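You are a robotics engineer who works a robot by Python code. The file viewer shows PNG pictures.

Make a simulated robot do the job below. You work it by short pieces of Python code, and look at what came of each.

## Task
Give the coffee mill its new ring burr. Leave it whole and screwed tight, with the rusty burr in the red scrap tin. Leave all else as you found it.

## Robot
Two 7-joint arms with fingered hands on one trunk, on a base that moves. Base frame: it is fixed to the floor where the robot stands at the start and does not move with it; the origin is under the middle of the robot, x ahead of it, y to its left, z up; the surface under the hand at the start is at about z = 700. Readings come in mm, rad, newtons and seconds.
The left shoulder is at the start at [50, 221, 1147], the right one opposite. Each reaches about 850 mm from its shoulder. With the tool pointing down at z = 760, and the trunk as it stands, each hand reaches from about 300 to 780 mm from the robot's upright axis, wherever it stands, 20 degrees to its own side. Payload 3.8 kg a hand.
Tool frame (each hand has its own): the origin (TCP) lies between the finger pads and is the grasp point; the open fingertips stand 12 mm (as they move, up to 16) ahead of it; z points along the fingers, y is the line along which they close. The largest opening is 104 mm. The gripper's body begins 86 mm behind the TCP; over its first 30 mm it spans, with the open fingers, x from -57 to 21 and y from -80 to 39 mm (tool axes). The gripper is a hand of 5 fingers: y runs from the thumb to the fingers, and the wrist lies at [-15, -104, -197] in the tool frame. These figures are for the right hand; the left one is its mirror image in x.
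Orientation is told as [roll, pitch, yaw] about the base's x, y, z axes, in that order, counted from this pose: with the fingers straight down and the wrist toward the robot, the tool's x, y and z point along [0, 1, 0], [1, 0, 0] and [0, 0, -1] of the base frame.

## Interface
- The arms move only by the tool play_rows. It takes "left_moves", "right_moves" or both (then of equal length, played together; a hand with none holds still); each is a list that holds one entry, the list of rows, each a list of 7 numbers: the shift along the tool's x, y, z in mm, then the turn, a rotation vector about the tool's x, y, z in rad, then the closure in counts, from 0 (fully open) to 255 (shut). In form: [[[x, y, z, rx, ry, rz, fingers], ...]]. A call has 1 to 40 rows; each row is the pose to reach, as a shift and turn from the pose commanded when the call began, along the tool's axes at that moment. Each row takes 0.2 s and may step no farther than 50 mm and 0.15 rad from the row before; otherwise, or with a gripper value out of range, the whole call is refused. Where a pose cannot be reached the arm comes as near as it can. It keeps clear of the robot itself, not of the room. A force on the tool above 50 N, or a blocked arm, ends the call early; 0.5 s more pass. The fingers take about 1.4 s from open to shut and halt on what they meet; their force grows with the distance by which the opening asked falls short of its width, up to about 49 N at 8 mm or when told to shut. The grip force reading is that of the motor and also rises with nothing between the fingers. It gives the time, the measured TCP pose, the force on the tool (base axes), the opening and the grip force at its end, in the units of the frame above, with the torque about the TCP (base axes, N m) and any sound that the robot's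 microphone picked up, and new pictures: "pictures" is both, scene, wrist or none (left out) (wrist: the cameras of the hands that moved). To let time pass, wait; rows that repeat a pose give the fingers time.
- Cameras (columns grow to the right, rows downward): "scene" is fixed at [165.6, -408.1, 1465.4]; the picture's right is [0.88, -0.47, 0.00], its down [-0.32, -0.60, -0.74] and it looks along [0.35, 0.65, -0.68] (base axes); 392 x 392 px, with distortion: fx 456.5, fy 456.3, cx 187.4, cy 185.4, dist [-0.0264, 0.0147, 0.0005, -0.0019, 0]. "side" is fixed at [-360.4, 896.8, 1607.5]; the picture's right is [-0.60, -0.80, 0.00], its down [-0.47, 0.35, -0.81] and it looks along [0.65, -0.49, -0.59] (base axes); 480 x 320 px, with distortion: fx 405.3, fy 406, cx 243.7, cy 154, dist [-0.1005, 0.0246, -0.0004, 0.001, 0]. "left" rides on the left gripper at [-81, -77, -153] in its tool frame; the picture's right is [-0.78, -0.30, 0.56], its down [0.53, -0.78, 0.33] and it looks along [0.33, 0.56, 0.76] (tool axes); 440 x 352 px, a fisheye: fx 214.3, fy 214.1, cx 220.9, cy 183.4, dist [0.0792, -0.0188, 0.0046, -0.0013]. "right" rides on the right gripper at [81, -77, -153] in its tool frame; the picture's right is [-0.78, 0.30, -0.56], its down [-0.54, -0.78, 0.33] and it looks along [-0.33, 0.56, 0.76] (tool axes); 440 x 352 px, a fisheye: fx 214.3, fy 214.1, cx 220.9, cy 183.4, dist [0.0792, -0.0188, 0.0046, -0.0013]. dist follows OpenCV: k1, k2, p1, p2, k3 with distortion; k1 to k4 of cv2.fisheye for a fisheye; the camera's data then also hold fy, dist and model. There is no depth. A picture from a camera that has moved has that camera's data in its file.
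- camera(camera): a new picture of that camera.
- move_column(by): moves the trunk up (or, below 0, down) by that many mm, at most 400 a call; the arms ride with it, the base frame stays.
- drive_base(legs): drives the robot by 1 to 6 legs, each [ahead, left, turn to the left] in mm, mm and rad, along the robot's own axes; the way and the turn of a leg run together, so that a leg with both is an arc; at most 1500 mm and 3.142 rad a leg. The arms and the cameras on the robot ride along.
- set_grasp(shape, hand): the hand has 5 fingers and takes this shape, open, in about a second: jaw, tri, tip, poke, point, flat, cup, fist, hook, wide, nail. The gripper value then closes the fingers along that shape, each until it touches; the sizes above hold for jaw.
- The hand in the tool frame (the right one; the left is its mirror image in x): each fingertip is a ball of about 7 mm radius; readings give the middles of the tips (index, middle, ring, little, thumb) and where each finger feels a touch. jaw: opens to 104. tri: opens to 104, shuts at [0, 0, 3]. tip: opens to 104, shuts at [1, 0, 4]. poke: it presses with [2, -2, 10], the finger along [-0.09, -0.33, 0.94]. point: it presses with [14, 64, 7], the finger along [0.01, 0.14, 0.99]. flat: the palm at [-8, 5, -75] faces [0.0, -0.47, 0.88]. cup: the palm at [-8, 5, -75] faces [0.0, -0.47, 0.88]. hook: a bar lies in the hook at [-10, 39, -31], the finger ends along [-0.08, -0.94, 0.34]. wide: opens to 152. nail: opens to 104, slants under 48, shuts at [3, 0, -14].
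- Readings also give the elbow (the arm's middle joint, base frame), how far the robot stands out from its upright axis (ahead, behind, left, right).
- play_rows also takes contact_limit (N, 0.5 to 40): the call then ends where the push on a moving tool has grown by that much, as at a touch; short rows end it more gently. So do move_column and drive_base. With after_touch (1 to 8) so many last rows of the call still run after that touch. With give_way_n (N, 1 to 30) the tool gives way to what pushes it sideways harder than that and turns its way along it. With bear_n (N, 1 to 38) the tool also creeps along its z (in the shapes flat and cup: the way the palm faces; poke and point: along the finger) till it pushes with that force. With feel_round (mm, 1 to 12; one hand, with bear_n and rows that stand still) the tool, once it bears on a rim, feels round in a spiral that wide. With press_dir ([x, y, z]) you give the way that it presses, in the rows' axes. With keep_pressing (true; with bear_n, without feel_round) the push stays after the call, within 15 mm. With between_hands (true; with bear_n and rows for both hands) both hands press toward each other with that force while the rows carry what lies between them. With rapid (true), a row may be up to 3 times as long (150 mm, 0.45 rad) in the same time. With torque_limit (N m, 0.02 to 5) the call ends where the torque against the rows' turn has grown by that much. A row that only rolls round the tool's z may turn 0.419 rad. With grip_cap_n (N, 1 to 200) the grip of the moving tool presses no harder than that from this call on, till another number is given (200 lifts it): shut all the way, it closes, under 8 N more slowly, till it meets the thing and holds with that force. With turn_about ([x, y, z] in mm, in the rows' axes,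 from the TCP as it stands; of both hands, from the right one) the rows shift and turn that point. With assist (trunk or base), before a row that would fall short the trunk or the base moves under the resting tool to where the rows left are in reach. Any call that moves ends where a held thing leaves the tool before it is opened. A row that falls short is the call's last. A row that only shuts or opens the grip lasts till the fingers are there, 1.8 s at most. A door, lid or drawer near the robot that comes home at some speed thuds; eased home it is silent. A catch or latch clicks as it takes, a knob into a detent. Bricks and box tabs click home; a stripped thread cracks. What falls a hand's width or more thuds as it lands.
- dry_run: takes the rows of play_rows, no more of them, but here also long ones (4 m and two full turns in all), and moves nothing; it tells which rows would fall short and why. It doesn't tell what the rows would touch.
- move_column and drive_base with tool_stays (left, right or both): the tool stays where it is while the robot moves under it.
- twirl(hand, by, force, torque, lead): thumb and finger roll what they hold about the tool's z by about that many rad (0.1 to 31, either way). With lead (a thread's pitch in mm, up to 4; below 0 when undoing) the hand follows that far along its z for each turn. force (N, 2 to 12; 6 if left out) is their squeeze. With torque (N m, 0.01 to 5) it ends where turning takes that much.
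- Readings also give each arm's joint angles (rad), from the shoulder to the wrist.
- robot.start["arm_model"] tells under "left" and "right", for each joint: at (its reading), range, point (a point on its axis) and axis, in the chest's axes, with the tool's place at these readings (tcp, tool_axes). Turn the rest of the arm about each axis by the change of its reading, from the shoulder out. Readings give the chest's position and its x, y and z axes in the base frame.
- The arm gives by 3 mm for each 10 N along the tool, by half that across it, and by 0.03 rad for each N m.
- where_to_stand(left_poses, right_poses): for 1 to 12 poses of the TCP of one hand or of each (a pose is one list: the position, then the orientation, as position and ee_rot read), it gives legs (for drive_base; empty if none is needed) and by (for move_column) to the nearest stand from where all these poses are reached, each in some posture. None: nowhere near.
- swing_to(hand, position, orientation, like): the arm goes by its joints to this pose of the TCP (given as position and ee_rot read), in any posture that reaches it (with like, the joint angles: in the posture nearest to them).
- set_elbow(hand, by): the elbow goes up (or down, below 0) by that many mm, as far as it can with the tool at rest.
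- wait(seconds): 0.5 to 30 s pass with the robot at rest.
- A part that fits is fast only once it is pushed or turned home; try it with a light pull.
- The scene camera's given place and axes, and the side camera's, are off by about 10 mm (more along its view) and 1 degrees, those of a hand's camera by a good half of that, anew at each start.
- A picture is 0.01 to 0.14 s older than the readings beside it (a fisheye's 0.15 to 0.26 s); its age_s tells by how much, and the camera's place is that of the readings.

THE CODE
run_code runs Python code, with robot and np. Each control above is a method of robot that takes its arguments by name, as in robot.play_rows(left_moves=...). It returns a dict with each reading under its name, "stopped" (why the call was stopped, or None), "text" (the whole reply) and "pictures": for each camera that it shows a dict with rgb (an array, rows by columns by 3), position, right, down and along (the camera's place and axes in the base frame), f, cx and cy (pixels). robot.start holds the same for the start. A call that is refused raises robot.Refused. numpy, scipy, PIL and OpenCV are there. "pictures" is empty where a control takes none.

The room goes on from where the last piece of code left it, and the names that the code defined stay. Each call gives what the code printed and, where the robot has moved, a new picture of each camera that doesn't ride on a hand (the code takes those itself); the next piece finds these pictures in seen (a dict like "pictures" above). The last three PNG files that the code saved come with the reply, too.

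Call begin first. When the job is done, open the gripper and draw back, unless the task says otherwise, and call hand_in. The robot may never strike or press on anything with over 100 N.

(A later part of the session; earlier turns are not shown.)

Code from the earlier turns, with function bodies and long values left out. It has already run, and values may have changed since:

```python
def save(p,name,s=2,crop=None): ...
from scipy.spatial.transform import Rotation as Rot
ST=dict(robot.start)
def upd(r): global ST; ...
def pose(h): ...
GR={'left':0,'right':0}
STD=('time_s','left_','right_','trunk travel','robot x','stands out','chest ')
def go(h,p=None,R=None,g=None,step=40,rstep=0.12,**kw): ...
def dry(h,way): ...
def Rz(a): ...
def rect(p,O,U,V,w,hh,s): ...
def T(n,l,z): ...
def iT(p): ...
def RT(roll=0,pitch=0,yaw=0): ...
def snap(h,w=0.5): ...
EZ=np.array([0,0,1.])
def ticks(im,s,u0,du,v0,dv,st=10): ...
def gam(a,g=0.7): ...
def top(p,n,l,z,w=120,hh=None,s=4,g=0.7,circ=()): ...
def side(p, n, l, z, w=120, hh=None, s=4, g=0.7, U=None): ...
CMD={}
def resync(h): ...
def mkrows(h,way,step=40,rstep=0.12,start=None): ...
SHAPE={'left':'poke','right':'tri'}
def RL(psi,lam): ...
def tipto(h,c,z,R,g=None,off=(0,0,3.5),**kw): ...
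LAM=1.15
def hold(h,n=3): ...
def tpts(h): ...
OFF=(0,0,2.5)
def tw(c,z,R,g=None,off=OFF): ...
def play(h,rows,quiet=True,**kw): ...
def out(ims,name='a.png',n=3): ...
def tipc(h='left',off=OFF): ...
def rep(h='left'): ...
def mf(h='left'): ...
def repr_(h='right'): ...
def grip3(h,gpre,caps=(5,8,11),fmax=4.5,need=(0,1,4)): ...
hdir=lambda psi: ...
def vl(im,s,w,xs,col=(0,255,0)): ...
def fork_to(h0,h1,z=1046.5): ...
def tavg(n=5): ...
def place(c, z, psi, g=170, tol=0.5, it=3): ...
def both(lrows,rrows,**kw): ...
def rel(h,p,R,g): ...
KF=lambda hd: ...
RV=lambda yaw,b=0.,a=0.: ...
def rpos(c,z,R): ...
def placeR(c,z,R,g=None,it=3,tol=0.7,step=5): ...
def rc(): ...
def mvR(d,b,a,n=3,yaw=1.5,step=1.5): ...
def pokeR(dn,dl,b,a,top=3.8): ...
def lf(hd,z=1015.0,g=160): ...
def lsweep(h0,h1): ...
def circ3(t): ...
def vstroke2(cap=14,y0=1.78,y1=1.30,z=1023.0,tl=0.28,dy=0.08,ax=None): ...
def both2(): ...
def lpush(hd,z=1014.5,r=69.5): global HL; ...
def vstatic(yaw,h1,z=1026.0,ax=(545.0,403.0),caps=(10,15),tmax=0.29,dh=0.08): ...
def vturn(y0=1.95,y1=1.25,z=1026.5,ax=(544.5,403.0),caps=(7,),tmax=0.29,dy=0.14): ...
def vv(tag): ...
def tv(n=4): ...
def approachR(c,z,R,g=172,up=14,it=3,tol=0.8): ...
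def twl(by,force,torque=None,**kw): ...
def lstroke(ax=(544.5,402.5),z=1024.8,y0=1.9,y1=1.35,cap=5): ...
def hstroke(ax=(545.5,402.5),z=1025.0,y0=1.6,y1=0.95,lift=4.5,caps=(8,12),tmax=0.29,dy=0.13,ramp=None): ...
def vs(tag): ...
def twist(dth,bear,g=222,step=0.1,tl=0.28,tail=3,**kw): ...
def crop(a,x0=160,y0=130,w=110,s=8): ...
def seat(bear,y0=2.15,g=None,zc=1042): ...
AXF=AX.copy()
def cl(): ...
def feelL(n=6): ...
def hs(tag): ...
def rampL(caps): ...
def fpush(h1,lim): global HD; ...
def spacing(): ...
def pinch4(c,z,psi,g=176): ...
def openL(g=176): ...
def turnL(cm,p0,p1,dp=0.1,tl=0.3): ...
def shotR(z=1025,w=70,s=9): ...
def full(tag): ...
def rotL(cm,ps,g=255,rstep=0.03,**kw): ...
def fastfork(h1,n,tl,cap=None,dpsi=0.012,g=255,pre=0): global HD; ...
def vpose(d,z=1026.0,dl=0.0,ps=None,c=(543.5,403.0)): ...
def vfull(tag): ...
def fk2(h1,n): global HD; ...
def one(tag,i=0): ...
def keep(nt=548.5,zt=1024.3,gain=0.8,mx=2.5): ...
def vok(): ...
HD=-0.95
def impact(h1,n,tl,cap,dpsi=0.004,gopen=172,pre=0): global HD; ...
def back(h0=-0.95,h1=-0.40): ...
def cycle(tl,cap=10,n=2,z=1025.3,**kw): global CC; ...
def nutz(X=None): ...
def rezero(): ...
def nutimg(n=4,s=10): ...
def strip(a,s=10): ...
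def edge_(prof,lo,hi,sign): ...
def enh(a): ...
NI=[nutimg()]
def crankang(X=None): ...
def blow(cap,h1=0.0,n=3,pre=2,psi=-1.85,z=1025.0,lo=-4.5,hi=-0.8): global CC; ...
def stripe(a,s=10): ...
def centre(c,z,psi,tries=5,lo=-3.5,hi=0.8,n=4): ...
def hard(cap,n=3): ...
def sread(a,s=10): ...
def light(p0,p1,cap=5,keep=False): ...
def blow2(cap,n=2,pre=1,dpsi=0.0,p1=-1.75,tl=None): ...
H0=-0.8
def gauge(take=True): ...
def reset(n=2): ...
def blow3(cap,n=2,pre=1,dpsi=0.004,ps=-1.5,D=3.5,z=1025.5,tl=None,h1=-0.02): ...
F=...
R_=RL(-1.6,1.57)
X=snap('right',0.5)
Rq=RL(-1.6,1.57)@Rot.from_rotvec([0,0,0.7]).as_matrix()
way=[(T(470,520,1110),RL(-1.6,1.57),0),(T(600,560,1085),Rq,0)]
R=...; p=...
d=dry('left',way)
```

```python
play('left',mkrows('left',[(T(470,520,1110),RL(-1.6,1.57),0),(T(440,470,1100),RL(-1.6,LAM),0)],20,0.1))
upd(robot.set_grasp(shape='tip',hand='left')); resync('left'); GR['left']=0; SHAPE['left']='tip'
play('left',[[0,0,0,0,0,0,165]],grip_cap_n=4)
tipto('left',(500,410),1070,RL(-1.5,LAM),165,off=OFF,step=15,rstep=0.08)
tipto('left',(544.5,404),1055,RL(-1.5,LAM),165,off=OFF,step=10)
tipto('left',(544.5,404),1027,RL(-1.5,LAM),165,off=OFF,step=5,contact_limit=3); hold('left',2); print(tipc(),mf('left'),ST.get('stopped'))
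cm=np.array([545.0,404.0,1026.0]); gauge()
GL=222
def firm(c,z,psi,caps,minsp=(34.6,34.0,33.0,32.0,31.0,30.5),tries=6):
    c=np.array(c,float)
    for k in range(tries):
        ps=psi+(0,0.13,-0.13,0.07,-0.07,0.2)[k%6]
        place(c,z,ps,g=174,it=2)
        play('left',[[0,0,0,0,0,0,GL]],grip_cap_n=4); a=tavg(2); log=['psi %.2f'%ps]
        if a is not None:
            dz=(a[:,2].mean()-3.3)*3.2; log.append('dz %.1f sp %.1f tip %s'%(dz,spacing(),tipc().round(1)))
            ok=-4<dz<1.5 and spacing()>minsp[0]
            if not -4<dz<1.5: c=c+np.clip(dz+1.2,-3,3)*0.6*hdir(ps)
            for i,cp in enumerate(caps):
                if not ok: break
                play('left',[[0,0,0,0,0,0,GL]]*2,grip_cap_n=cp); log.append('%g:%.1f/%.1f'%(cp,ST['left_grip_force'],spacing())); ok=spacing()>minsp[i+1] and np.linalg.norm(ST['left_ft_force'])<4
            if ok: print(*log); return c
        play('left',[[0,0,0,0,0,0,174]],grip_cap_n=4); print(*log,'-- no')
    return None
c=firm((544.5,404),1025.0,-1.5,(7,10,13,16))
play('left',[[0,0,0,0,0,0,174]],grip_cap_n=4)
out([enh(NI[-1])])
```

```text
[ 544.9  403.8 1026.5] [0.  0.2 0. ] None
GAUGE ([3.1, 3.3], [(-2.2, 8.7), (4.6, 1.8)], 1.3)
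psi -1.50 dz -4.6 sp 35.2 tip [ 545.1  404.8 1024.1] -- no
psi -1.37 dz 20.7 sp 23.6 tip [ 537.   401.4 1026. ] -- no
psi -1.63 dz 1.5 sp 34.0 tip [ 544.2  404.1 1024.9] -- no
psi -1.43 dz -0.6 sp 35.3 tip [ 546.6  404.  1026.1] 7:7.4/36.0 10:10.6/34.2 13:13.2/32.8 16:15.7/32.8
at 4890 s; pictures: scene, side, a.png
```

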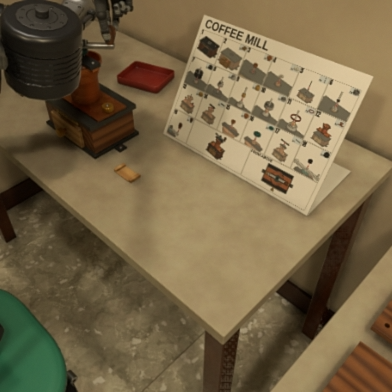

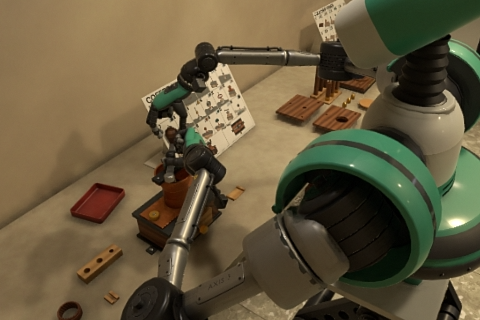

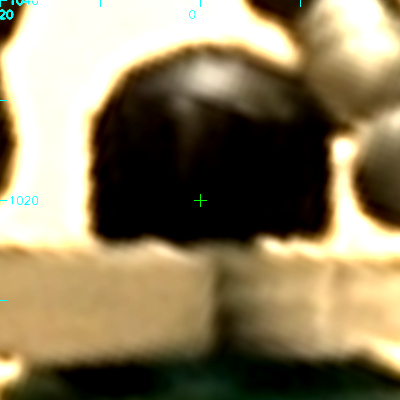

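```python
def impact(h1,n,tl,cap,dpsi=0.004,gopen=165,pre=0,g=None):
    global HD
    g=g or GR['left']
    hs_=[HD]*pre+list(np.linspace(HD,h1,n+1)[1:])
    rr=[rel('right',T(*KF(hd),1046.5),RT(0,0,hd+1.5),165) for hd in hs_]
    p,R=CMD['left']; c=p+R@np.array(OFF); lr=[]
    for k in range(n+pre):
        R2=Rz(-dpsi*max(0,k+1-pre))@R; lr.append(rel('left',c-R2@np.array(OFF),R2,g))
    lr+=[lr[-1],lr[-1][:6]+[gopen]]; rr+=[rr[-1]]*2
    kw=dict(torque_limit=tl) if tl else {}
    t0=ST['time_s']; r=both(lr,rr,grip_cap_n=cap,rapid=True,**kw); dt=ST['time_s']-t0
    if r.get('stopped'):
        full('  stop'); play('left',[[0,0,0,0,0,0,gopen]],grip_cap_n=5)
    p=iT(pose('right')[0]); HD=float(np.arctan2(p[1]-AXF[1],p[0]-AXF[0])) if r.get('stopped') else h1
    print('dt %.1f'%dt,'hd %.2f'%HD,(r.get('stopped') or '')[:70],[ln for ln in r['text'].split('\n') if not ln.startswith(STD) and 'joints allow' not in ln and 'stopped' not in ln][:3]); return r
def rezero():
    # free moves both ways, so that the arm's slack is centred before the pose is taken over
    p,R=CMD['left']; go('left',p+T(-5,0,7),R,165,step=4); e=[]
    for d in ((4,4,4),(-4,-4,-4),(-4,4,4),(4,-4,-4)):
        go('left',CMD['left'][0]+T(*d),R,165,step=8); e.append(pose('left')[0]-CMD['left'][0])
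    CMD['left']=(CMD['left'][0]+np.mean(e,0),pose('left')[1]); return iT(np.mean(e,0)).round(1)
c=firm((545.3,404),1025.3,-1.43,(7,10,13,16))
if c is not None:
    r=impact(-0.1,2,0.18,16); hold('left',2); full('after'); print(rezero()); im=nutz()
    if np.linalg.norm(mf('left'))<2:
        fk2(H0,6); hold('right',2); print(iT(pose('right')[0]-CMD['right'][0])); gauge()
    out([im,enh(NI[-2]),enh(NI[-1])])
```

```text
psi -1.43 dz 1.4 sp 34.7 tip [ 546.3  404.8 1025.1] 7:7.4/34.6 10:4.5/28.5 -- no
psi -1.30 dz 0.6 sp 36.5 tip [ 545.9  404.7 1024. ] 7:7.0/28.7 -- no
psi -1.56 dz -3.8 sp 33.9 tip [ 546.8  404.7 1025.2] -- no
psi -1.36 dz -1.4 sp 35.8 tip [ 545.6  402.8 1026. ] 7:6.5/33.5 -- no
psi -1.50 dz -1.5 sp 36.3 tip [ 544.2  404.3 1025.7] 7:7.4/33.6 -- no
psi -1.23 dz -0.6 sp 30.1 tip [ 543.5  403.9 1025.8] -- no
at 4929 s; pictures: scene, side
```

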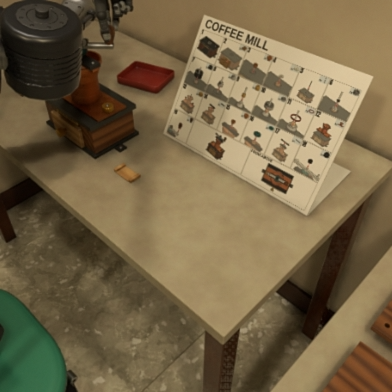

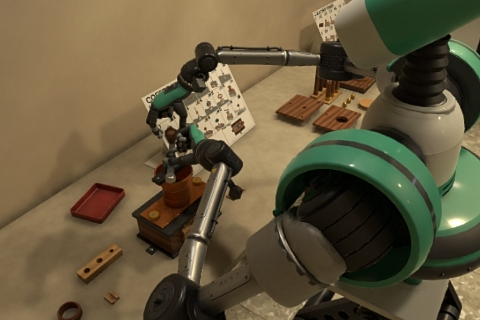

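```python
def probe(ps,c=(545.0,404.0),z=1025.3,caps=(8,12,16),keep=False,lim=30.0):
    place(c,z,ps,g=174,it=2)
    play('left',[[0,0,0,0,0,0,GL]],grip_cap_n=4); a=tavg(1); log=['psi %.2f'%ps]; top_=0
    if a is not None:
        dz=(a[:,2].mean()-3.3)*3.2; log.append('dz %.1f z %.1f 4:%.1f'%(dz,tipc()[2],spacing())); ok=spacing()>lim+1.5 and -6<dz<3
        for cp in caps:
            if not ok: break
            play('left',[[0,0,0,0,0,0,GL]]*2,grip_cap_n=cp); log.append('%g:%.1f(%.0f)'%(cp,spacing(),ST['left_grip_force'])); ok=spacing()>lim and np.linalg.norm(ST['left_ft_force'])<4
            if ok: top_=cp
    if not (keep and top_==caps[-1]): play('left',[[0,0,0,0,0,0,174]],grip_cap_n=4)
    print(*log); return top_
print(rezero()); light(-1.2,-1.5); gauge(False)
for ps in np.arange(-1.62,-1.09,0.065):
    probe(ps)
    if np.linalg.norm(ST['left_ft_force'])>3: break
gauge(False); out([enh(NI[-2]),enh(NI[-1])])
```

```text
[-0.  -0.6 -1.3]
GAUGE ([2.7, 2.7], [(-3.3, 7.2), (3.3, 4.2)], 0.6)
psi -1.62 dz -3.5 z 1026.4 4:36.1 8:27.4(8)
psi -1.56 dz -3.4 z 1026.0 4:34.0 8:26.7(8)
psi -1.49 dz -4.2 z 1026.1 4:35.3 8:34.2(8) 12:33.5(12) 16:24.5(16)
psi -1.43 dz -4.3 z 1025.5 4:29.1
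psi -1.36 dz -4.5 z 1026.6 4:34.5 8:26.0(8)
psi -1.30 dz -6.9 z 1026.0 4:32.9
psi -1.23 dz -4.8 z 1023.9 4:34.8 8:28.8(8)
psi -1.17 dz -4.0 z 1024.7 4:34.2 8:31.5(8) 12:19.1(5)
psi -1.10 dz -9.6 z 1024.7 4:30.0
GAUGE ([4.4], [(-0.4, 9.4)], 1.8)
at 4994 s; pictures: scene, side, a.png
```

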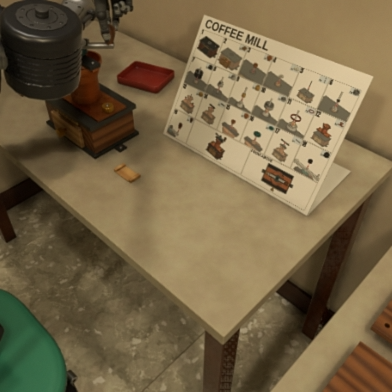

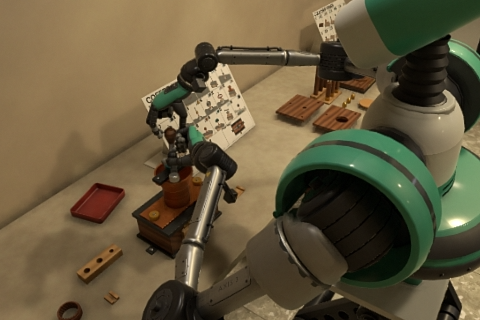

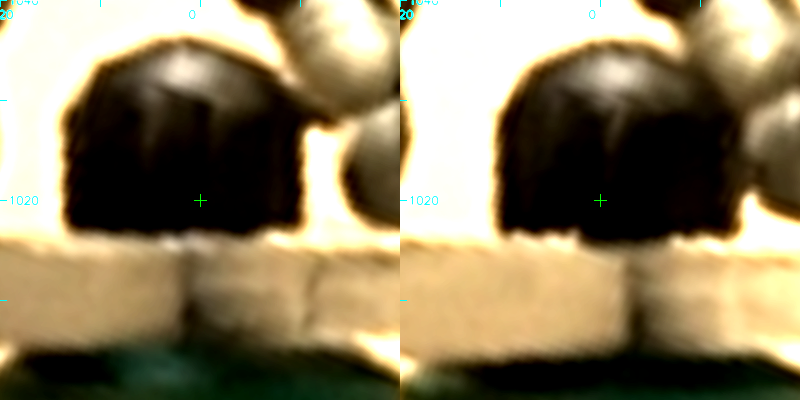

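```python
CC=np.array([543.0,404.0])
def firm2(caps=(6,8,10,12,14),tries=10,z=1025.3,v=True):
    global CC
    for k in range(tries):
        if k%3==0: cm[:2]=CC+np.array([0.8,0]); light(-1.25,-1.5,cap=4)
        ps=-1.5+np.random.uniform(-0.1,0.1); place(CC,z,ps,g=176,it=2)
        play('left',[[0,0,0,0,0,0,GL]],grip_cap_n=4); a=tavg(2); log=['psi %.2f'%ps]
        if a is not None:
            dz=(a[:,2].mean()-3.3)*3.2; log.append('n %.1f dz %.1f z %.1f 4:%.1f'%(tipc()[0],dz,tipc()[2],spacing())); ok=spacing()>33 and -2.8<dz<2
            if abs(dz)<9: CC=np.array([np.clip(0.5*CC[0]+0.5*(tipc()[0]+np.clip(dz+0.3,-4,4)),540.5,547),404.0])
            for cp in caps:
                if not ok: break
                play('left',[[0,0,0,0,0,0,GL]]*2,grip_cap_n=cp); log.append('%g:%.1f'%(cp,spacing())); ok=spacing()>(32.3 if cp<9 else 31.0) and np.linalg.norm(ST['left_ft_force'])<4
            if ok: print(*log,'OK'); return True
        play('left',[[0,0,0,0,0,0,176]],grip_cap_n=4)
        if v: print(*log)
        if np.linalg.norm(ST['left_ft_force'])>3: print('force',ST['left_ft_force']); return False
    return False
def light(p0,p1,cap=5,keep=False):
    rotL(cm,p0,172,0.1); play('left',[[0,0,0,0,0,0,GL]],grip_cap_n=cap); rotL(cm,p1,GL,0.08); t=tpts('left')
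    ok=t[0] is not None and t[4] is not None and np.linalg.norm(ST['left_ft_force'])<5
    if keep or not ok: full('  %.2f'%p1)
    if not keep: play('left',[[0,0,0,0,0,0,168]])
    return ok
def after():
    hold('left',2); print('F',mf('left'),'rezero',rezero()); im=nutz()
    if np.linalg.norm(mf('left'))<2:
        fk2(H0,6); hold('right',2); e=pose('right')[0]-CMD['right'][0]
        if np.linalg.norm(e)>2 and np.linalg.norm(mf('right'))<0.9: resync('right'); fk2(H0,1)
        cm[:2]=(544.5,404); gauge()
    return im
if firm2():
    r=impact(-0.05,2,0.17,16); im=after(); out([im,enh(NI[-2]),enh(NI[-1])])
```

```text
psi -1.48 n 542.1 dz -4.2 z 1025.3 4:33.7
psi -1.40 n 539.8 dz -1.4 z 1025.2 4:35.8 6:35.8 8:34.1 10:33.6 12:33.6 14:33.6 OK
  stop gap 11.0 gf 15.0 bI [-1.9, 3.0, 1.0] bT [2.3, 0.0, -3.1] tI None tT None F [-7.5, 0.9, -0.8] Mz -0.24 fk -0.16 tip [533.5, 402.1, 1024.7] stopped in row 3 (left hand): the torque grew by t
dt 1.1 hd -0.26 stopped in row 3 (left hand): the torque grew by the amount asked; the []
F [ 0.1 -0.   0.2] rezero [ 2.7 -1.  -0.1]
  -1.50 gap 11.7 gf 0.1 bI [0.1, 14.0, 5.2] bT [0.0, -14.9, 2.7] tI None tT None F [0.1, -0.0, 0.2] Mz -0.02 fk -0.06 tip [546.2, 405.4, 1025.9] 
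  -1.50 gap 15.4 gf 0.0 bI [-0.1, 15.0, 4.5] bT [-0.8, -15.1, 3.6] tI None tT None F [-0.3, -0.2, 0.4] Mz -0.01 fk -0.02 tip [543.9, 405.1, 1026.6] 
GAUGE ([5.8, 3.9], [(-2.1, 102.2), (2.6, 35.3)], 5.3)
at 5036 s; pictures: scene, side, a.png
```

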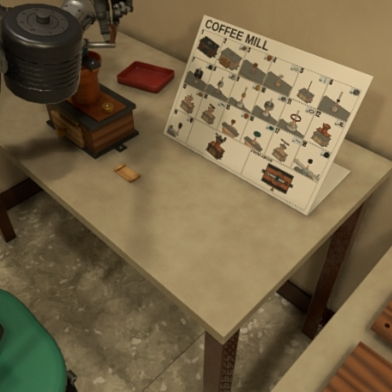

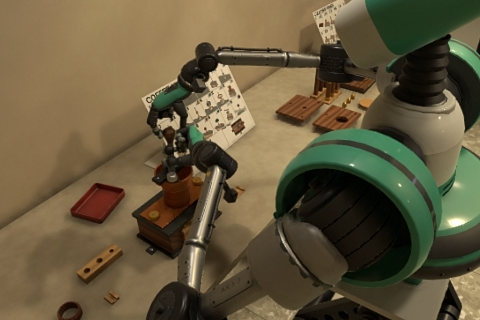

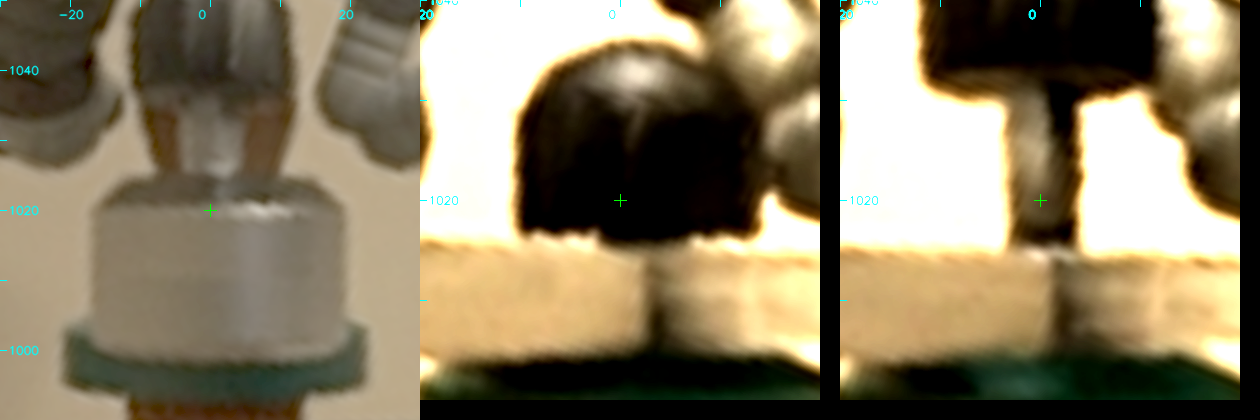

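```python
play('left',[[0,0,0,0,0,0,140]])
p,R=CMD['left']; r=go('left',p+T(*(-35*hdir(-1.3)),12),R,140,step=5,contact_limit=3)
go('left',*tw((470,400),1055,RL(-1.5,LAM))[:2],160,step=12); hold('left',2); print(tipc(),mf('left'))
print(fork_to(HD,0.0)); HD=0.0
go('left',*tw((440,415),1050,RL(-1.5,LAM))[:2],130,step=12); hold('left',2)
A=snap('left',0.5); B=snap('right',0)
out([vl(side(A,543.5,403,1000,110,130,7,g=0.55),7,110,(-35,0,35)),top(B,543.5,403,1042,110,130,7,circ=(12,))],n=2)
```

```text
[ 469.8  400.1 1053.5] [-0.3 -0.1 -0.2]
-0.4 [0.  0.1 0.2] [] 
0.0 [ 0.4 -0.2  0.3] [] 
True
at 5048 s; pictures: scene, side, a.png
```

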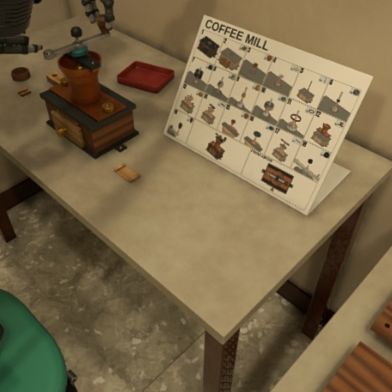

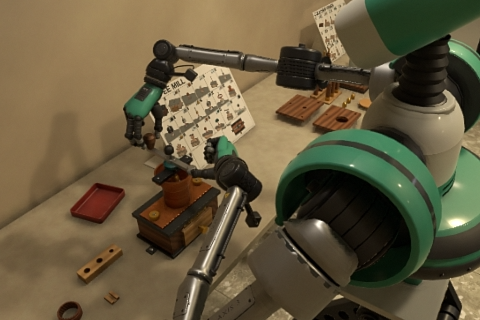

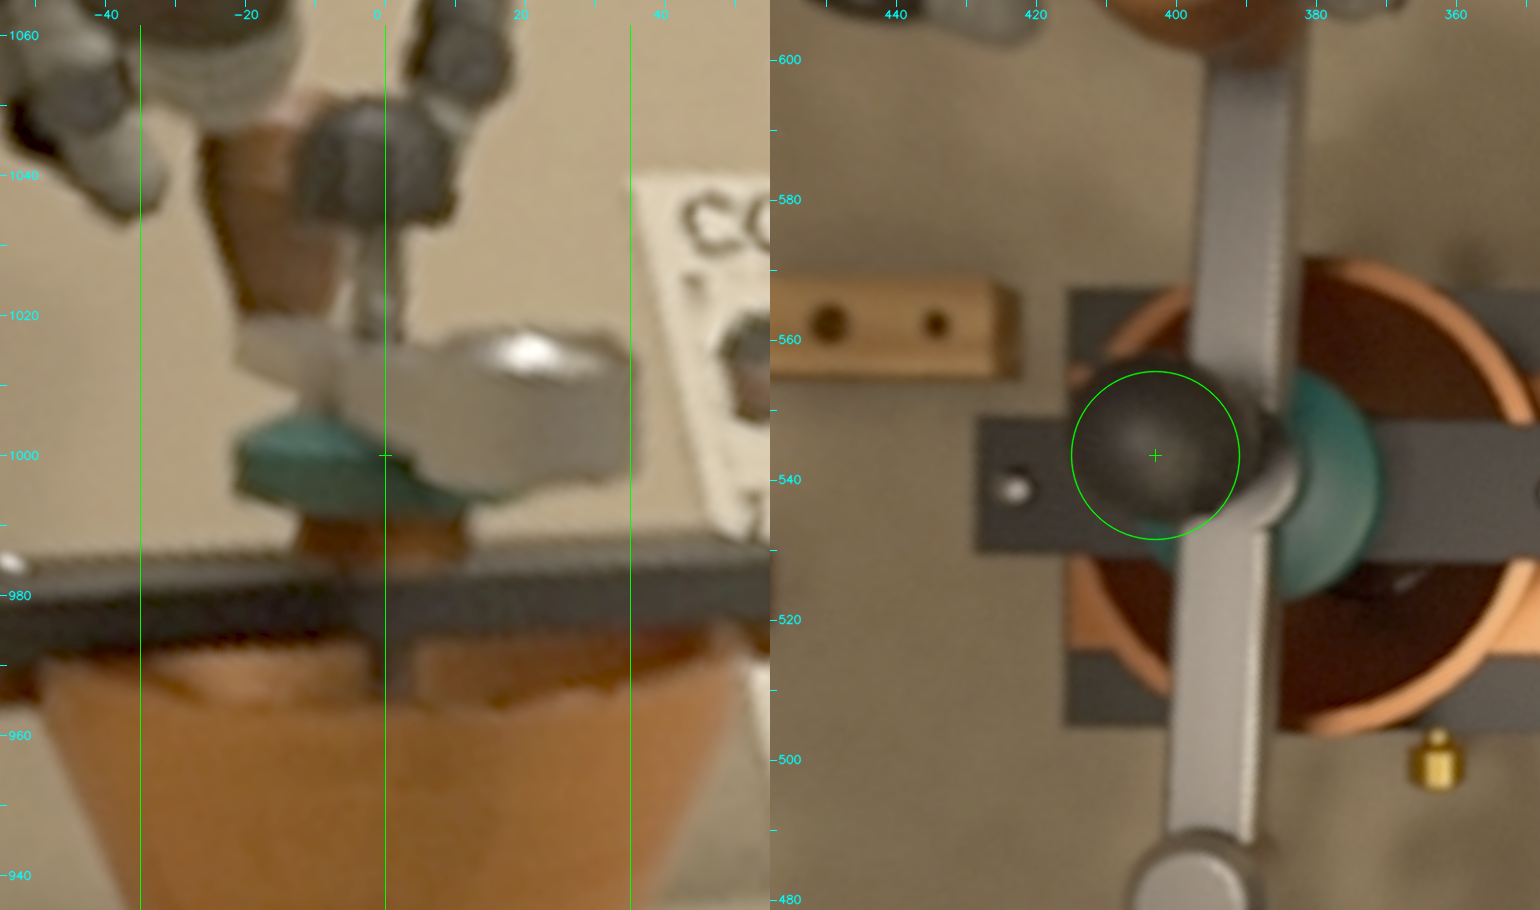

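```python
HL=-0.05
play('left',mkrows('left',[lf(HL,1050)],step=12,rstep=0.08)); hold('left',2)
r=go('left',*lf(HL),step=5,contact_limit=2.5); hold('left',3); rep()
p,R=CMD['right']; go('right',p+EZ*50,R,165,step=10,contact_limit=3); hold('right',2); resync('right')
R1=RV(1.5,0.0,-0.02)
print(iT(R1[:,2]))
go('right',rpos((544,405),1095,R1),R1,160,step=15,rstep=0.06); hold('right',3); repr_('right'); print(ST['left joints allow a turn about the tool\'s z of'] if 'left joints allow a turn about the tool\'s z of' in ST else '', [l for l in ST['text'].split('\n') if 'allow' in l])
A=snap('left',0.5); B=snap('right',0)
out([vl(side(A,543.5,403,1020,90,120,7,g=0.55),7,90,(0,)),top(B,543.5,403,1042,120,120,7,circ=(12,))],n=2)
```

```text
5051.9 tip [ 471.9  405.9 1015.2] d [-0.  -0.2  0.2] F [ 0.8 -0.9  0. ] M [0. 0. 0.] gap 38.4 gf 0.0 I [-0.4, 27.3, 4.2] T [0.4, -27.1, 3.0] touch [] 
[-0. -0. -1.]
5057.1 tcp [ 543.4  402.9 1097.8] d [-0.5 -0.9 -0.7] mF [-0.2 -0.1 -0.1] M [-0.01, 0.01, -0.01] gap 38.2 gf 0.0 tips [[8.9, 25.4, 3.7], [-9.8, 26.9, 4.0], [0.4, -27.3, 3.3]] 
     touch [] 
[4.014, -0.873] ["right joints allow a turn about the tool's z of: [3.142, -0.698]"]
at 5058 s; pictures: scene, side, a.png
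```

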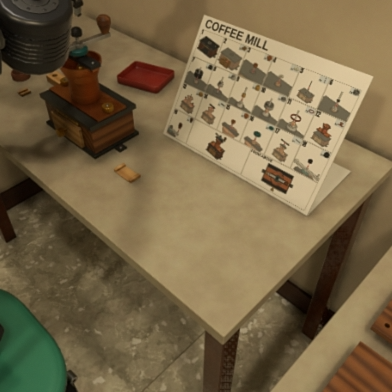

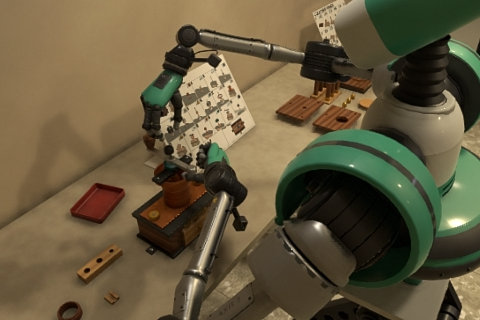

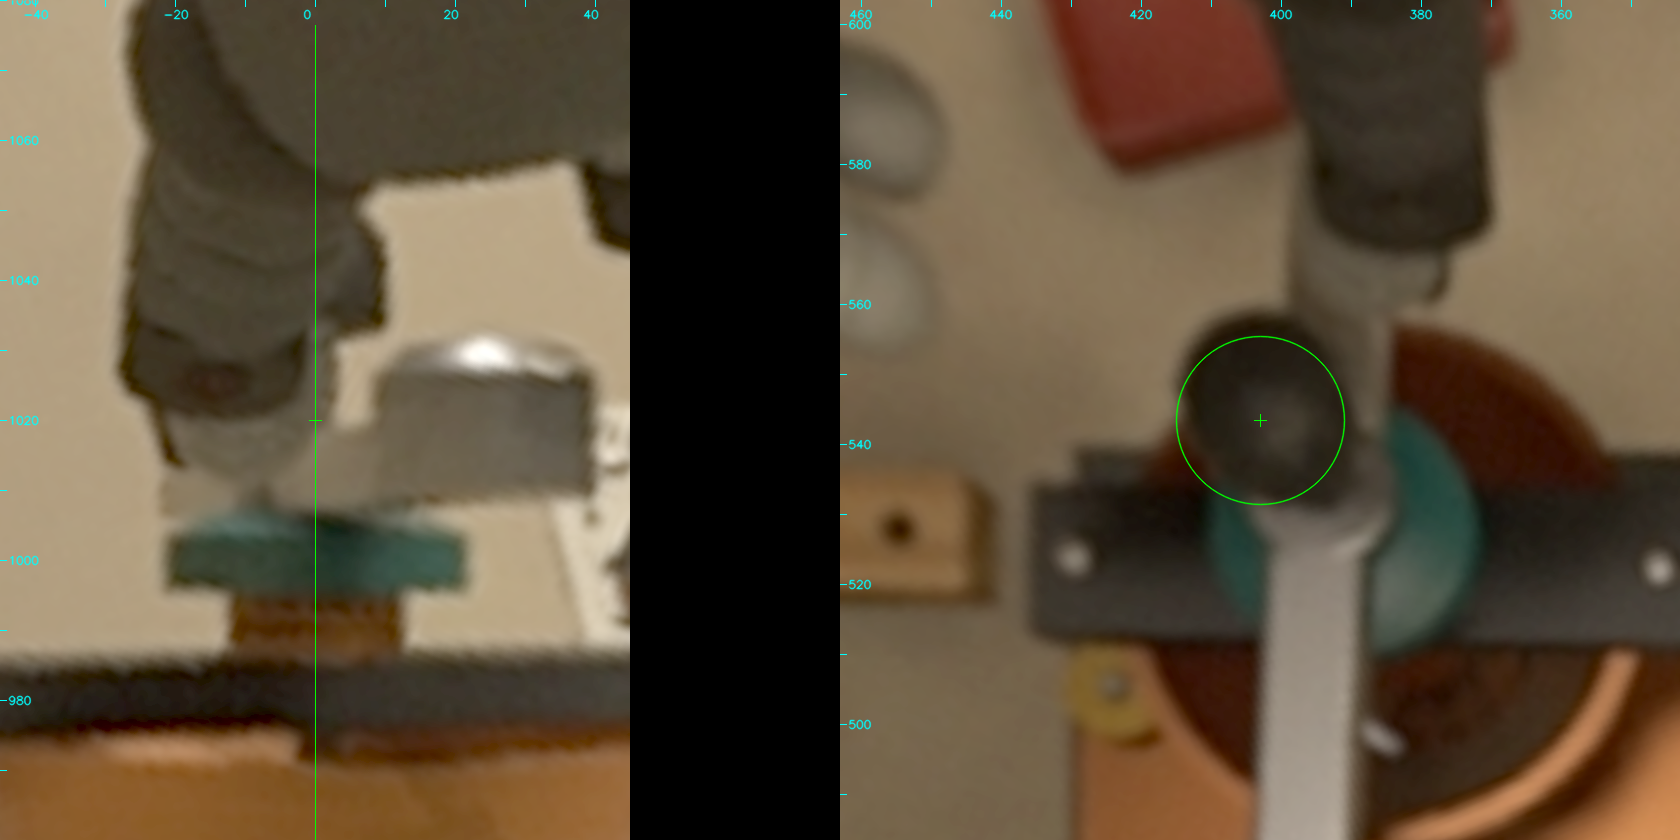

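```python
r=go('right',rpos((544.3,404),1056,R1),R1,160,step=12); 
r=go('right',rpos((544.3,404),1040,R1),R1,160,step=5,contact_limit=2.5); hold('right',2); print(rc(),mf('right'))
cr=placeR((544.3,404),1039.6,R1); print(cr,rc())
ok=grip3('right',185,caps=(4,6,9),fmax=4); print(ok)
if ok:
    ok=mvR((0,0,1.5),0,-0.02) and mvR((0,0,3.2),0,-0.02)
    c0=rc(); dn,dl=543.2-c0[0],403.5-c0[1]; print('dn,dl',dn,dl)
    if ok:
        for (b,a) in [(0.0,-0.005),(0.014,-0.005),(-0.014,-0.005),(0.0,0.01),(0.0,-0.02)]:
            res=pokeR(dn,dl,b,a); print('->',res)
            if res is not False: break
A=snap('left',0.5); B=snap('right',0)
out([vl(side(A,543.5,403,1020,90,120,7,g=0.55),7,90,(0,)),top(B,543.5,403,1042,120,120,7,circ=(12,))],n=2)
```

```text
[ 544.3  405.3 1038.1] [ 0.2  0.3 -0.2]
[ 544.9  405.1 1039.7] [ 542.8  402.9 1039.8]
5069.2 tcp [ 542.5  401.7 1043.6] d [-1.1 -1.4  0.2] mF [-1.   0.2  0.5] M [0.01, 0.0, -0.01] gap 13.5 gf 6.3 tips [[9.2, 11.9, 3.9], [-7.7, 18.1, 4.5], [-0.5, -15.1, 3.7]] 
     touch [(0, [5.1, 8.1, 5.5]), (1, [-6.9, 13.0, 4.2]), (4, [-0.9, -9.6, 3.4])] 
True
[0.0, 0.0, 1.5] 0 -0.02 [ 544.7  403.  1039.7] [-0.5 -0.3 -1.9] [4.9, 8.1, 4.7] [-7.2, 13.1, 4.3] [-0.8, -9.5, 3.4]
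[0.0, 0.0, 3.2] 0 -0.02 [ 545.1  405.1 1042.8] [-1.   0.1 -1. ] [5.1, 7.1, 3.7] [-8.0, 13.0, 4.7] [-1.3, -9.7, 3.4]
dn,dl -1.8802701398598174 -1.5958742964332373
[-1.9, -1.6, 3.8] 0.0 -0.005 [ 544.1  402.9 1042.9] [ 0.6  0.3 -1.8] [3.6, 6.2, 4.5] [-8.9, 12.9, 4.3] [-0.8, -10.8, 2.0]
[-1.9, -1.6, 2.2] 0.0 -0.005 [ 542.7  403.1 1040.6] [ 0.4  0.4 -0.2] [3.6, 6.7, 4.2] [-9.0, 14.4, 3.8] [-1.9, -9.9, 2.7]
[-1.9, -1.6, 0.6] 0.0 -0.005 [ 543.3  403.  1040.9] [ 0.2  0.4 -0.1] [3.5, 6.7, 3.0] [-8.5, 14.1, 4.1] [-2.1, -9.1, 2.0]
[-1.9, -1.6, -1.0] 0.0 -0.005 [ 543.4  403.3 1040.3] [-0.1  0.4  1.7] [4.0, 7.8, 4.5] [-8.7, 14.3, 3.6] [-2.5, -9.1, 1.3]
[-1.9, -1.6, 3.8] 0.0 -0.005 [ 543.8  404.1 1042.2] [ 0.7 -0.2 -1.3] [3.4, 6.9, 4.3] [-6.9, 14.3, 4.0] [-1.7, -9.1, 3.4]
-> False
[-1.9, -1.6, 3.8] 0.014 -0.005 [ 544.   404.2 1042.3] [ 0.4 -0.  -1.3] [4.0, 8.4, 2.6] [-7.4, 14.5, 4.0] [-1.8, -11.2, 2.6]
[-1.9, -1.6, 2.2] 0.014 -0.005 [ 543.5  404.5 1042.6] [ 0.5  0.2 -0.3] [5.1, 7.8, 2.7] [-7.1, 14.4, 4.3] [-0.6, -9.8, 2.7]
[-1.9, -1.6, 0.6] 0.014 -0.005 [ 541.5  402.9 1041.2] [0.7 0.4 0.1] [3.5, 8.3, 2.6] [-7.2, 14.2, 4.2] [-0.7, -9.1, 3.6]
[-1.9, -1.6, -1.0] 0.014 -0.005 [ 544.   403.4 1039.1] [0.2 0.1 2.5] [3.9, 8.7, 3.8] [-8.6, 14.1, 3.2] [-1.3, -9.0, 1.5]
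[-1.9, -1.6, 3.8] 0.014 -0.005 [ 542.6  403.4 1042.1] [ 0.4 -0.1 -1.4] [3.5, 8.1, 3.3] [-8.1, 14.0, 2.9] [-1.2, -9.7, 3.3]
-> False
[-1.9, -1.6, 3.8] -0.014 -0.005 [ 543.4  403.3 1043.2] [-0.2  0.3 -1.4] [3.8, 8.7, 3.1] [-7.6, 13.8, 4.5] [-0.8, -8.7, 3.7]
[-1.9, -1.6, 2.2] -0.014 -0.005 [ 543.   403.3 1043.4] [ 0.1 -0.2 -0.5] [4.8, 7.6, 3.6] [-8.2, 13.8, 2.4] [-0.6, -8.5, 1.4]
[-1.9, -1.6, 0.6] -0.014 -0.005 [ 543.9  402.2 1040.3] [-0.1  0.4 -0.4] [4.3, 8.2, 3.0] [-8.1, 14.4, 3.2] [-1.8, -9.2, 2.3]
[-1.9, -1.6, -1.0] -0.014 -0.005 [ 542.7  403.2 1038.6] [-0.7  0.2  0.4] [4.0, 7.9, 3.2] [-8.5, 14.7, 3.4] [-1.0, -9.1, 2.6]
[-1.9, -1.6, 3.8] -0.014 -0.005 [ 543.2  402.2 1043.3] [ 0.2  0.  -1.3] [3.9, 8.1, 4.3] [-8.2, 14.3, 3.2] [-0.8, -9.4, 1.9]
-> False
[-1.9, -1.6, 3.8] 0.0 0.01 [ 543.3  402.3 1043.4] [ 0.1 -0.1 -1.4] [4.0, 7.8, 4.1] [-8.8, 14.1, 2.3] [-1.1, -9.3, 1.6]
[-1.9, -1.6, 2.2] 0.0 0.01 [ 543.2  404.  1042.1] [-0.6  0.4  0.6] [4.4, 9.2, 4.1] [-8.1, 13.3, 3.3] [-0.9, -8.9, 2.3]
[-1.9, -1.6, 3.8] 0.0 0.01 [ 544.1  403.3 1042.6] [-0.7  0.5 -1.4] [4.3, 8.0, 3.8] [-8.3, 14.2, 3.1] [-0.9, -9.8, 2.2]
-> False
[-1.9, -1.6, 3.8] 0.0 -0.02 [ 542.5  403.3 1042. ] [1.1 0.9 0.5] [4.6, 7.5, 4.0] [-7.7, 14.7, 2.7] [-0.3, -8.5, 1.9]
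[-1.9, -1.6, 2.2] 0.0 -0.02 [ 543.   403.6 1041.9] [0.1 0.  0.1] [3.8, 8.3, 3.6] [-7.8, 13.7, 3.9] [-0.8, -9.0, 2.5]
[-1.9, -1.6, 0.6] 0.0 -0.02 [ 543.2  402.5 1040.9] [-0.  -0.5 -0.1] [4.7, 7.8, 3.8] [-9.0, 13.6, 2.9] [-1.3, -9.8, 2.6]
[-1.9, -1.6, -1.0] 0.0 -0.02 [ 543.3  402.8 1039.3] [-0.7 -0.2  0.2] [3.7, 8.3, 4.1] [-8.0, 14.7, 3.0] [-0.9, -10.0, 1.7]
[-1.9, -1.6, 3.8] 0.0 -0.02 [ 543.6  403.  1043.3] [-0.1  0.6 -1.2] [3.3, 7.9, 4.7] [-8.2, 13.9, 3.0] [-0.6, -9.3, 1.7]
-> False
at 5099 s; pictures: scene, side, a.png
```

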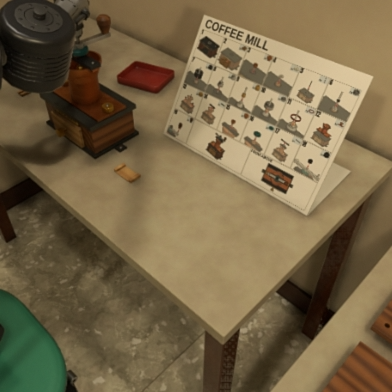

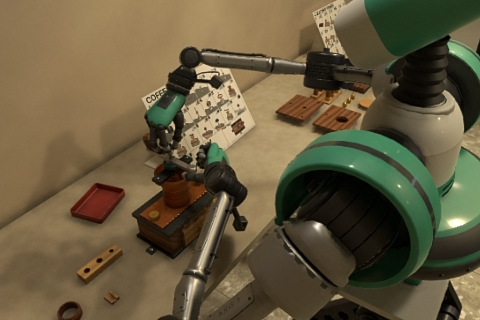

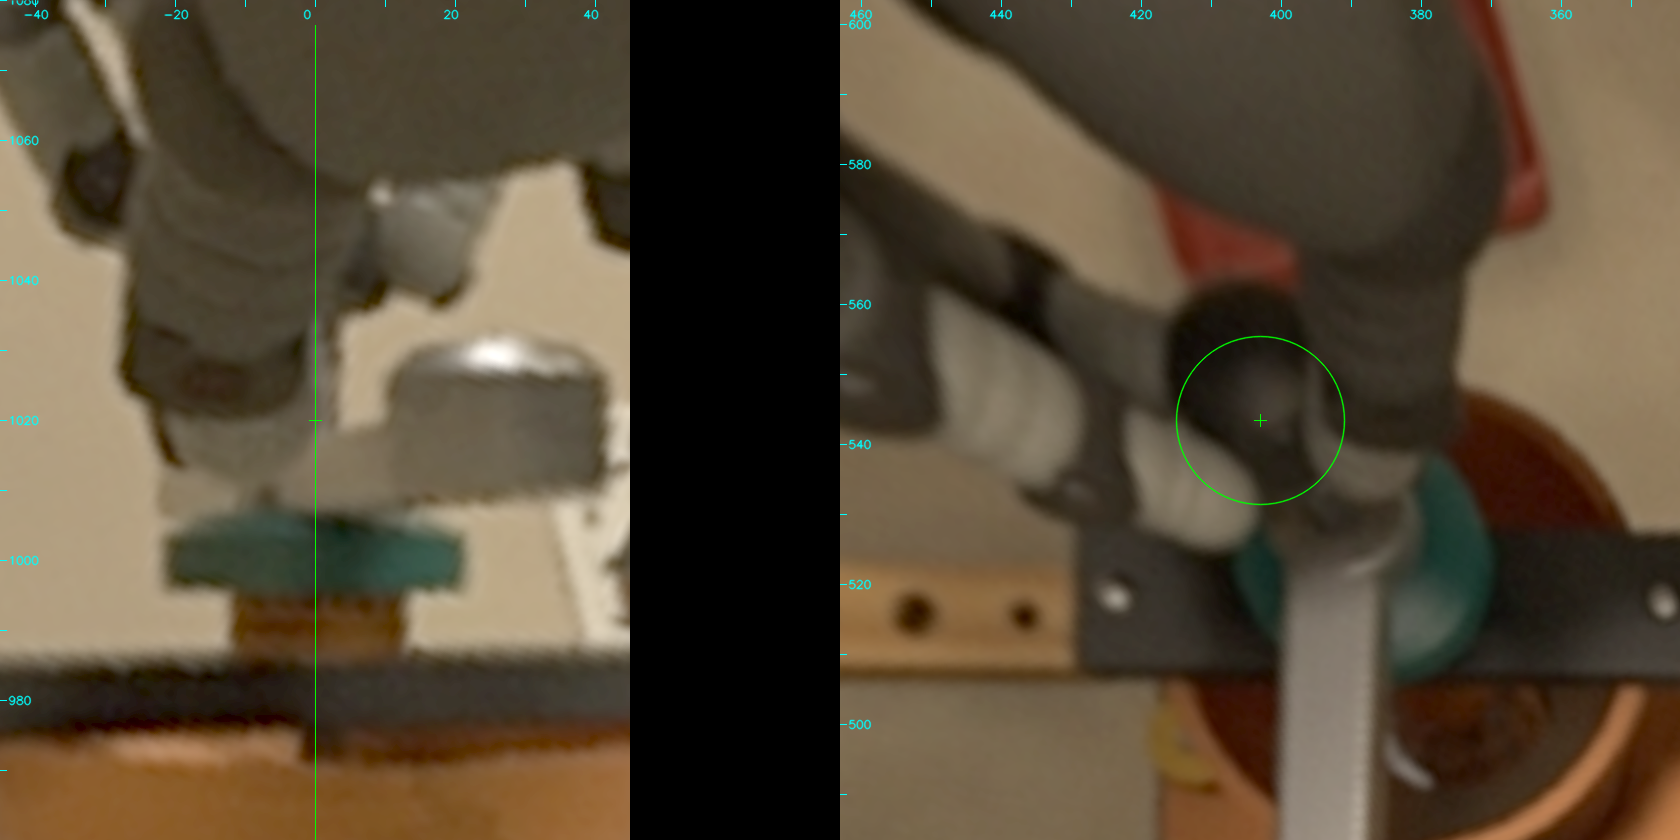

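```python
def ncen(n=3):
    v=[]
    for k in range(n):
        hold('right',1); t=tpts('right')
        if all(t[j] is not None for j in (0,1,4)):
            c,r_=circ3(t); p,R=pose('right'); v.append(np.r_[iT(p+R@np.array([c[0],c[1],3.5])),c,r_])
    return np.mean(v,0) if v else None
def rmove(d,n=2,step=1.5,R=None):
    p,R_=CMD['right']; go('right',p+T(*d),R_ if R is None else R,step=step,rstep=0.02); hold('right',n); return mf('right')
mvR((dn,dl,3.8),0,0,n=1)
def plumb(tg,it=3):
    for k in range(it):
        q=ncen()
        if q is None: print('lost'); return False
        e=np.array(tg)-q[:2]; print('nut',q.round(1),mf('right'))
        if np.linalg.norm(e)<0.9: break
        F=rmove((*np.clip(e*0.85,-4,4),0))
        if np.linalg.norm(F)>5: print('force',F); return False
    return True
def poke(depth=8.0):
    z0=CMD['right'][0][2]; log=[]
    while CMD['right'][0][2]>z0-depth+0.1:
        F=rmove((0,0,-1.6)); log.append((round(rc()[2],1),float(F[2])))
        if F[2]>0.4: rmove((0,0,z0-CMD['right'][0][2])); print('blocked',log); return False
    print('free',log); return True
res=None
for tg in [(543.2,403.5),(541.7,403.5),(544.7,403.5),(543.2,402.0),(543.2,405.0)]:
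    if not plumb(tg): break
    res=poke()
    if res: break
repr_('right')
```

```text
[-1.9, -1.6, 3.8] 0 0 [ 543.9  403.1 1043.2] [-0.8  0.2 -0.3] [3.6, 8.0, 4.4] [-7.9, 14.3, 3.0] [-1.2, -8.6, 2.2]
nut [ 550.5  403.3 1043.2   -6.6    1.9   12.2] [-0.3  0.3 -0.4]
lost
5103.5 tcp [ 538.9  401.3 1046.9] d [ 0.  -1.1 -0.1] mF [ 0.3 -0.2  0.4] M [0.03, 0.0, 0.03] gap 10.3 gf 4.0 tips [[7.9, 7.6, 2.9], [-9.1, 15.8, 5.1], [0.4, -13.0, 2.9]] 
     touch [(1, [-8.9, 14.4, 4.3]), (4, [-1.3, -9.3, 2.5])]
at 5104 s; pictures: scene, side
```

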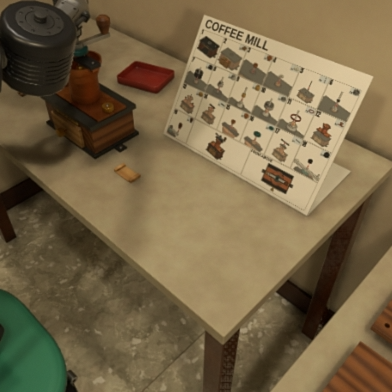

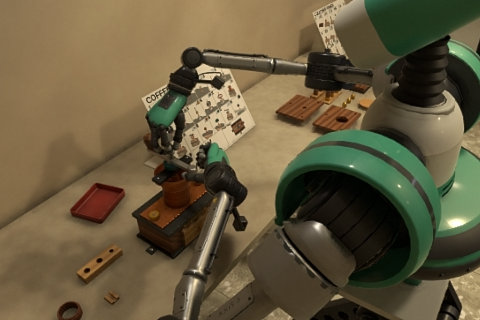

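```python
play('right',[[0,0,0,0,0,0,160]],grip_cap_n=4); hold('right',2); repr_('right')
go('right',rpos((546,404),1046,RV(1.5)),RV(1.5),150,step=3,contact_limit=2.5); hold('right',2)
A=snap('left',0.5); B=snap('right',0)
out([vl(side(A,543.5,403,1020,90,120,7,g=0.55),7,90,(0,)),top(B,543.5,403,1043,80,80,10,g=0.55,circ=(12,))],n=2)
```

```text
5105.5 tcp [ 538.8  401.2 1046.9] d [-0.2 -1.2 -0.1] mF [-0.2  0.2  0.1] M [-0.02, -0.01, 0.03] gap 40.1 gf 0.1 tips [[8.3, 26.4, 3.2], [-8.7, 27.1, 3.6], [0.0, -26.9, 3.3]] 
     touch []
at 5108 s; pictures: scene, side, a.png
```

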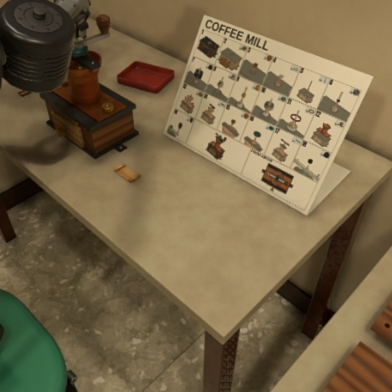

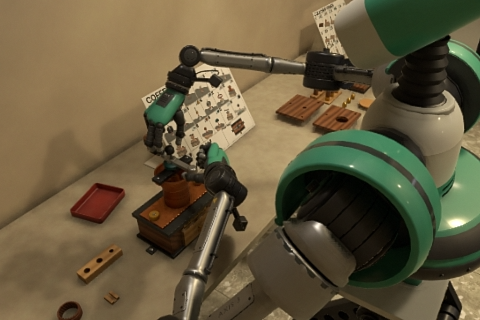

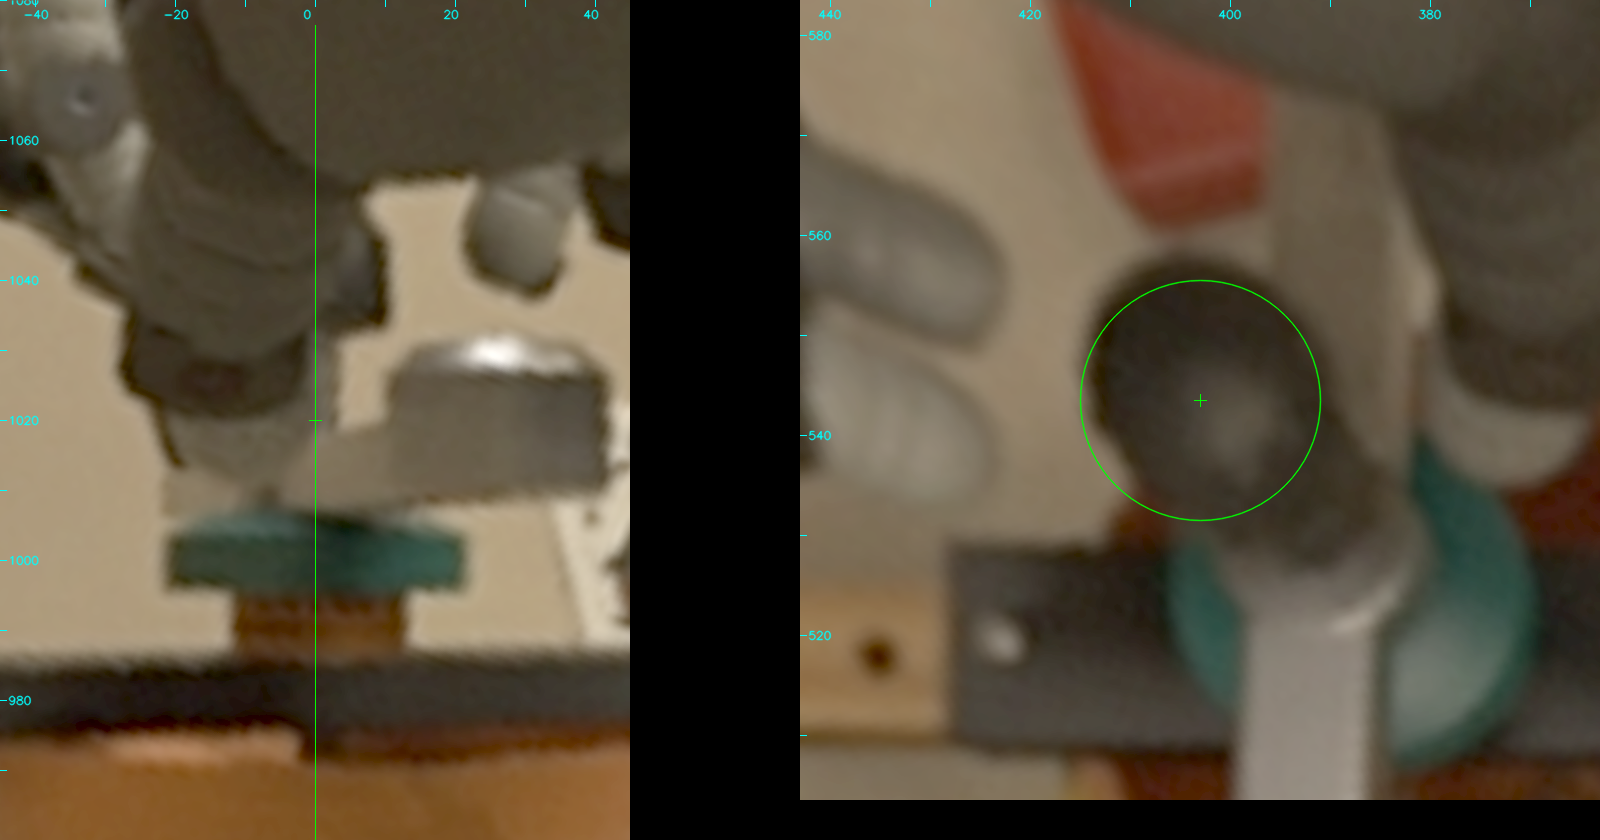

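```python
def gripc(c,z,yaw=1.5,tries=4,tol=1.6):
    c=np.array(c,float)
    for k in range(tries):
        cr_=placeR(c,z,RV(yaw),g=172,it=2,step=3)
        play('right',[[0,0,0,0,0,0,255]],grip_cap_n=4); q=ncen(3); f=ST['right_fingertips']
        print('try',k,None if q is None else q.round(1),[f[j] for j in (0,1,4)],mf('right'))
        if q is not None and abs(q[3])<tol: return cr_
        play('right',[[0,0,0,0,0,0,172]])
        if q is not None: c=q[:2].copy()
    return None
cr=gripc((545.5,403.2),1039.5); res=None
if cr is not None:
    play('right',[[0,0,0,0,0,0,255]]*2,grip_cap_n=6.5); rmove((0,0,3.5)); 
    for tg in [(543.2,403.5),(541.7,403.5),(544.7,403.5),(543.2,402.0),(543.2,405.0)]:
        if not plumb(tg): break
        res=poke()
        if res: break
repr_('right')
```

```text
try 0 [ 548.3  403.7 1038.9   -1.3    1.5   12.2] [[9.3, 16.9, 4.3], [-8.3, 18.7, 3.7], [0.6, -17.1, 2.9]] [-0.2 -0.9  1.1]
nut [ 547.3  403.3 1040.4   -0.9    1.4   12.4] [-0.7 -0.2 -0.6]
nut [ 546.7  403.7 1042.    -2.4    1.2   12.2] [-0.1  0.1 -0.7]
nut [ 544.   402.7 1041.1   -3.9    0.8   12.5] [0.5 0.4 0.8]
blocked [(np.float64(1041.1), 0.64)]
nut [ 544.2  403.1 1041.4   -3.7    1.    12.6] [ 0.4  0.5 -0.9]
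nut [ 542.5  402.8 1043.    -3.9    0.9   12.3] [ 1.   0.2 -0.5]
nut [ 542.2  403.3 1042.4   -5.     0.8   12.6] [1.2 1.1 0.7]
blocked [(np.float64(1040.2), 2.55)]
nut [ 540.5  404.1 1042.    -4.     0.7   12.3] [ 0.7  0.5 -0.4]
nut [ 544.9  403.5 1042.4   -4.7    0.6   12.5] [-1.   0.9 -1. ]
blocked [(np.float64(1041.7), 2.03)]
nut [ 543.6  405.1 1042.    -3.8    0.9   12.3] [-0.4 -0.2 -1.4]
nut [ 542.8  401.7 1043.5   -3.6    1.1   12.1] [ 0.4  1.3 -0.6]
blocked [(np.float64(1041.6), 2.69)]
nut [ 543.8  403.  1041.9   -3.8    1.2   12.2] [-0.2  0.8 -0.6]
nut [ 543.1  403.  1040.9   -4.5    0.7   12.5] [ 0.5 -1.3 -1.5]
nut [ 545.   403.9 1042.2   -5.4    0.6   12.6] [ 0.7 -0.5 -0.4]
blocked [(np.float64(1041.0), 1.89)]
5151.1 tcp [ 537.6  405.5 1046.4] d [ 0.4 -0.2  0.5] mF [ 0.8 -1.2 -0.6] M [0.04, -0.01, 0.0] gap 10.9 gf 6.6 tips [[7.6, 11.3, 3.0], [-9.4, 15.8, 4.7], [0.3, -12.2, 3.1]] 
     touch [(1, [-7.4, 13.5, 7.5]), (4, [0.0, -10.2, 2.8])]
at 5151 s; pictures: scene, side
```

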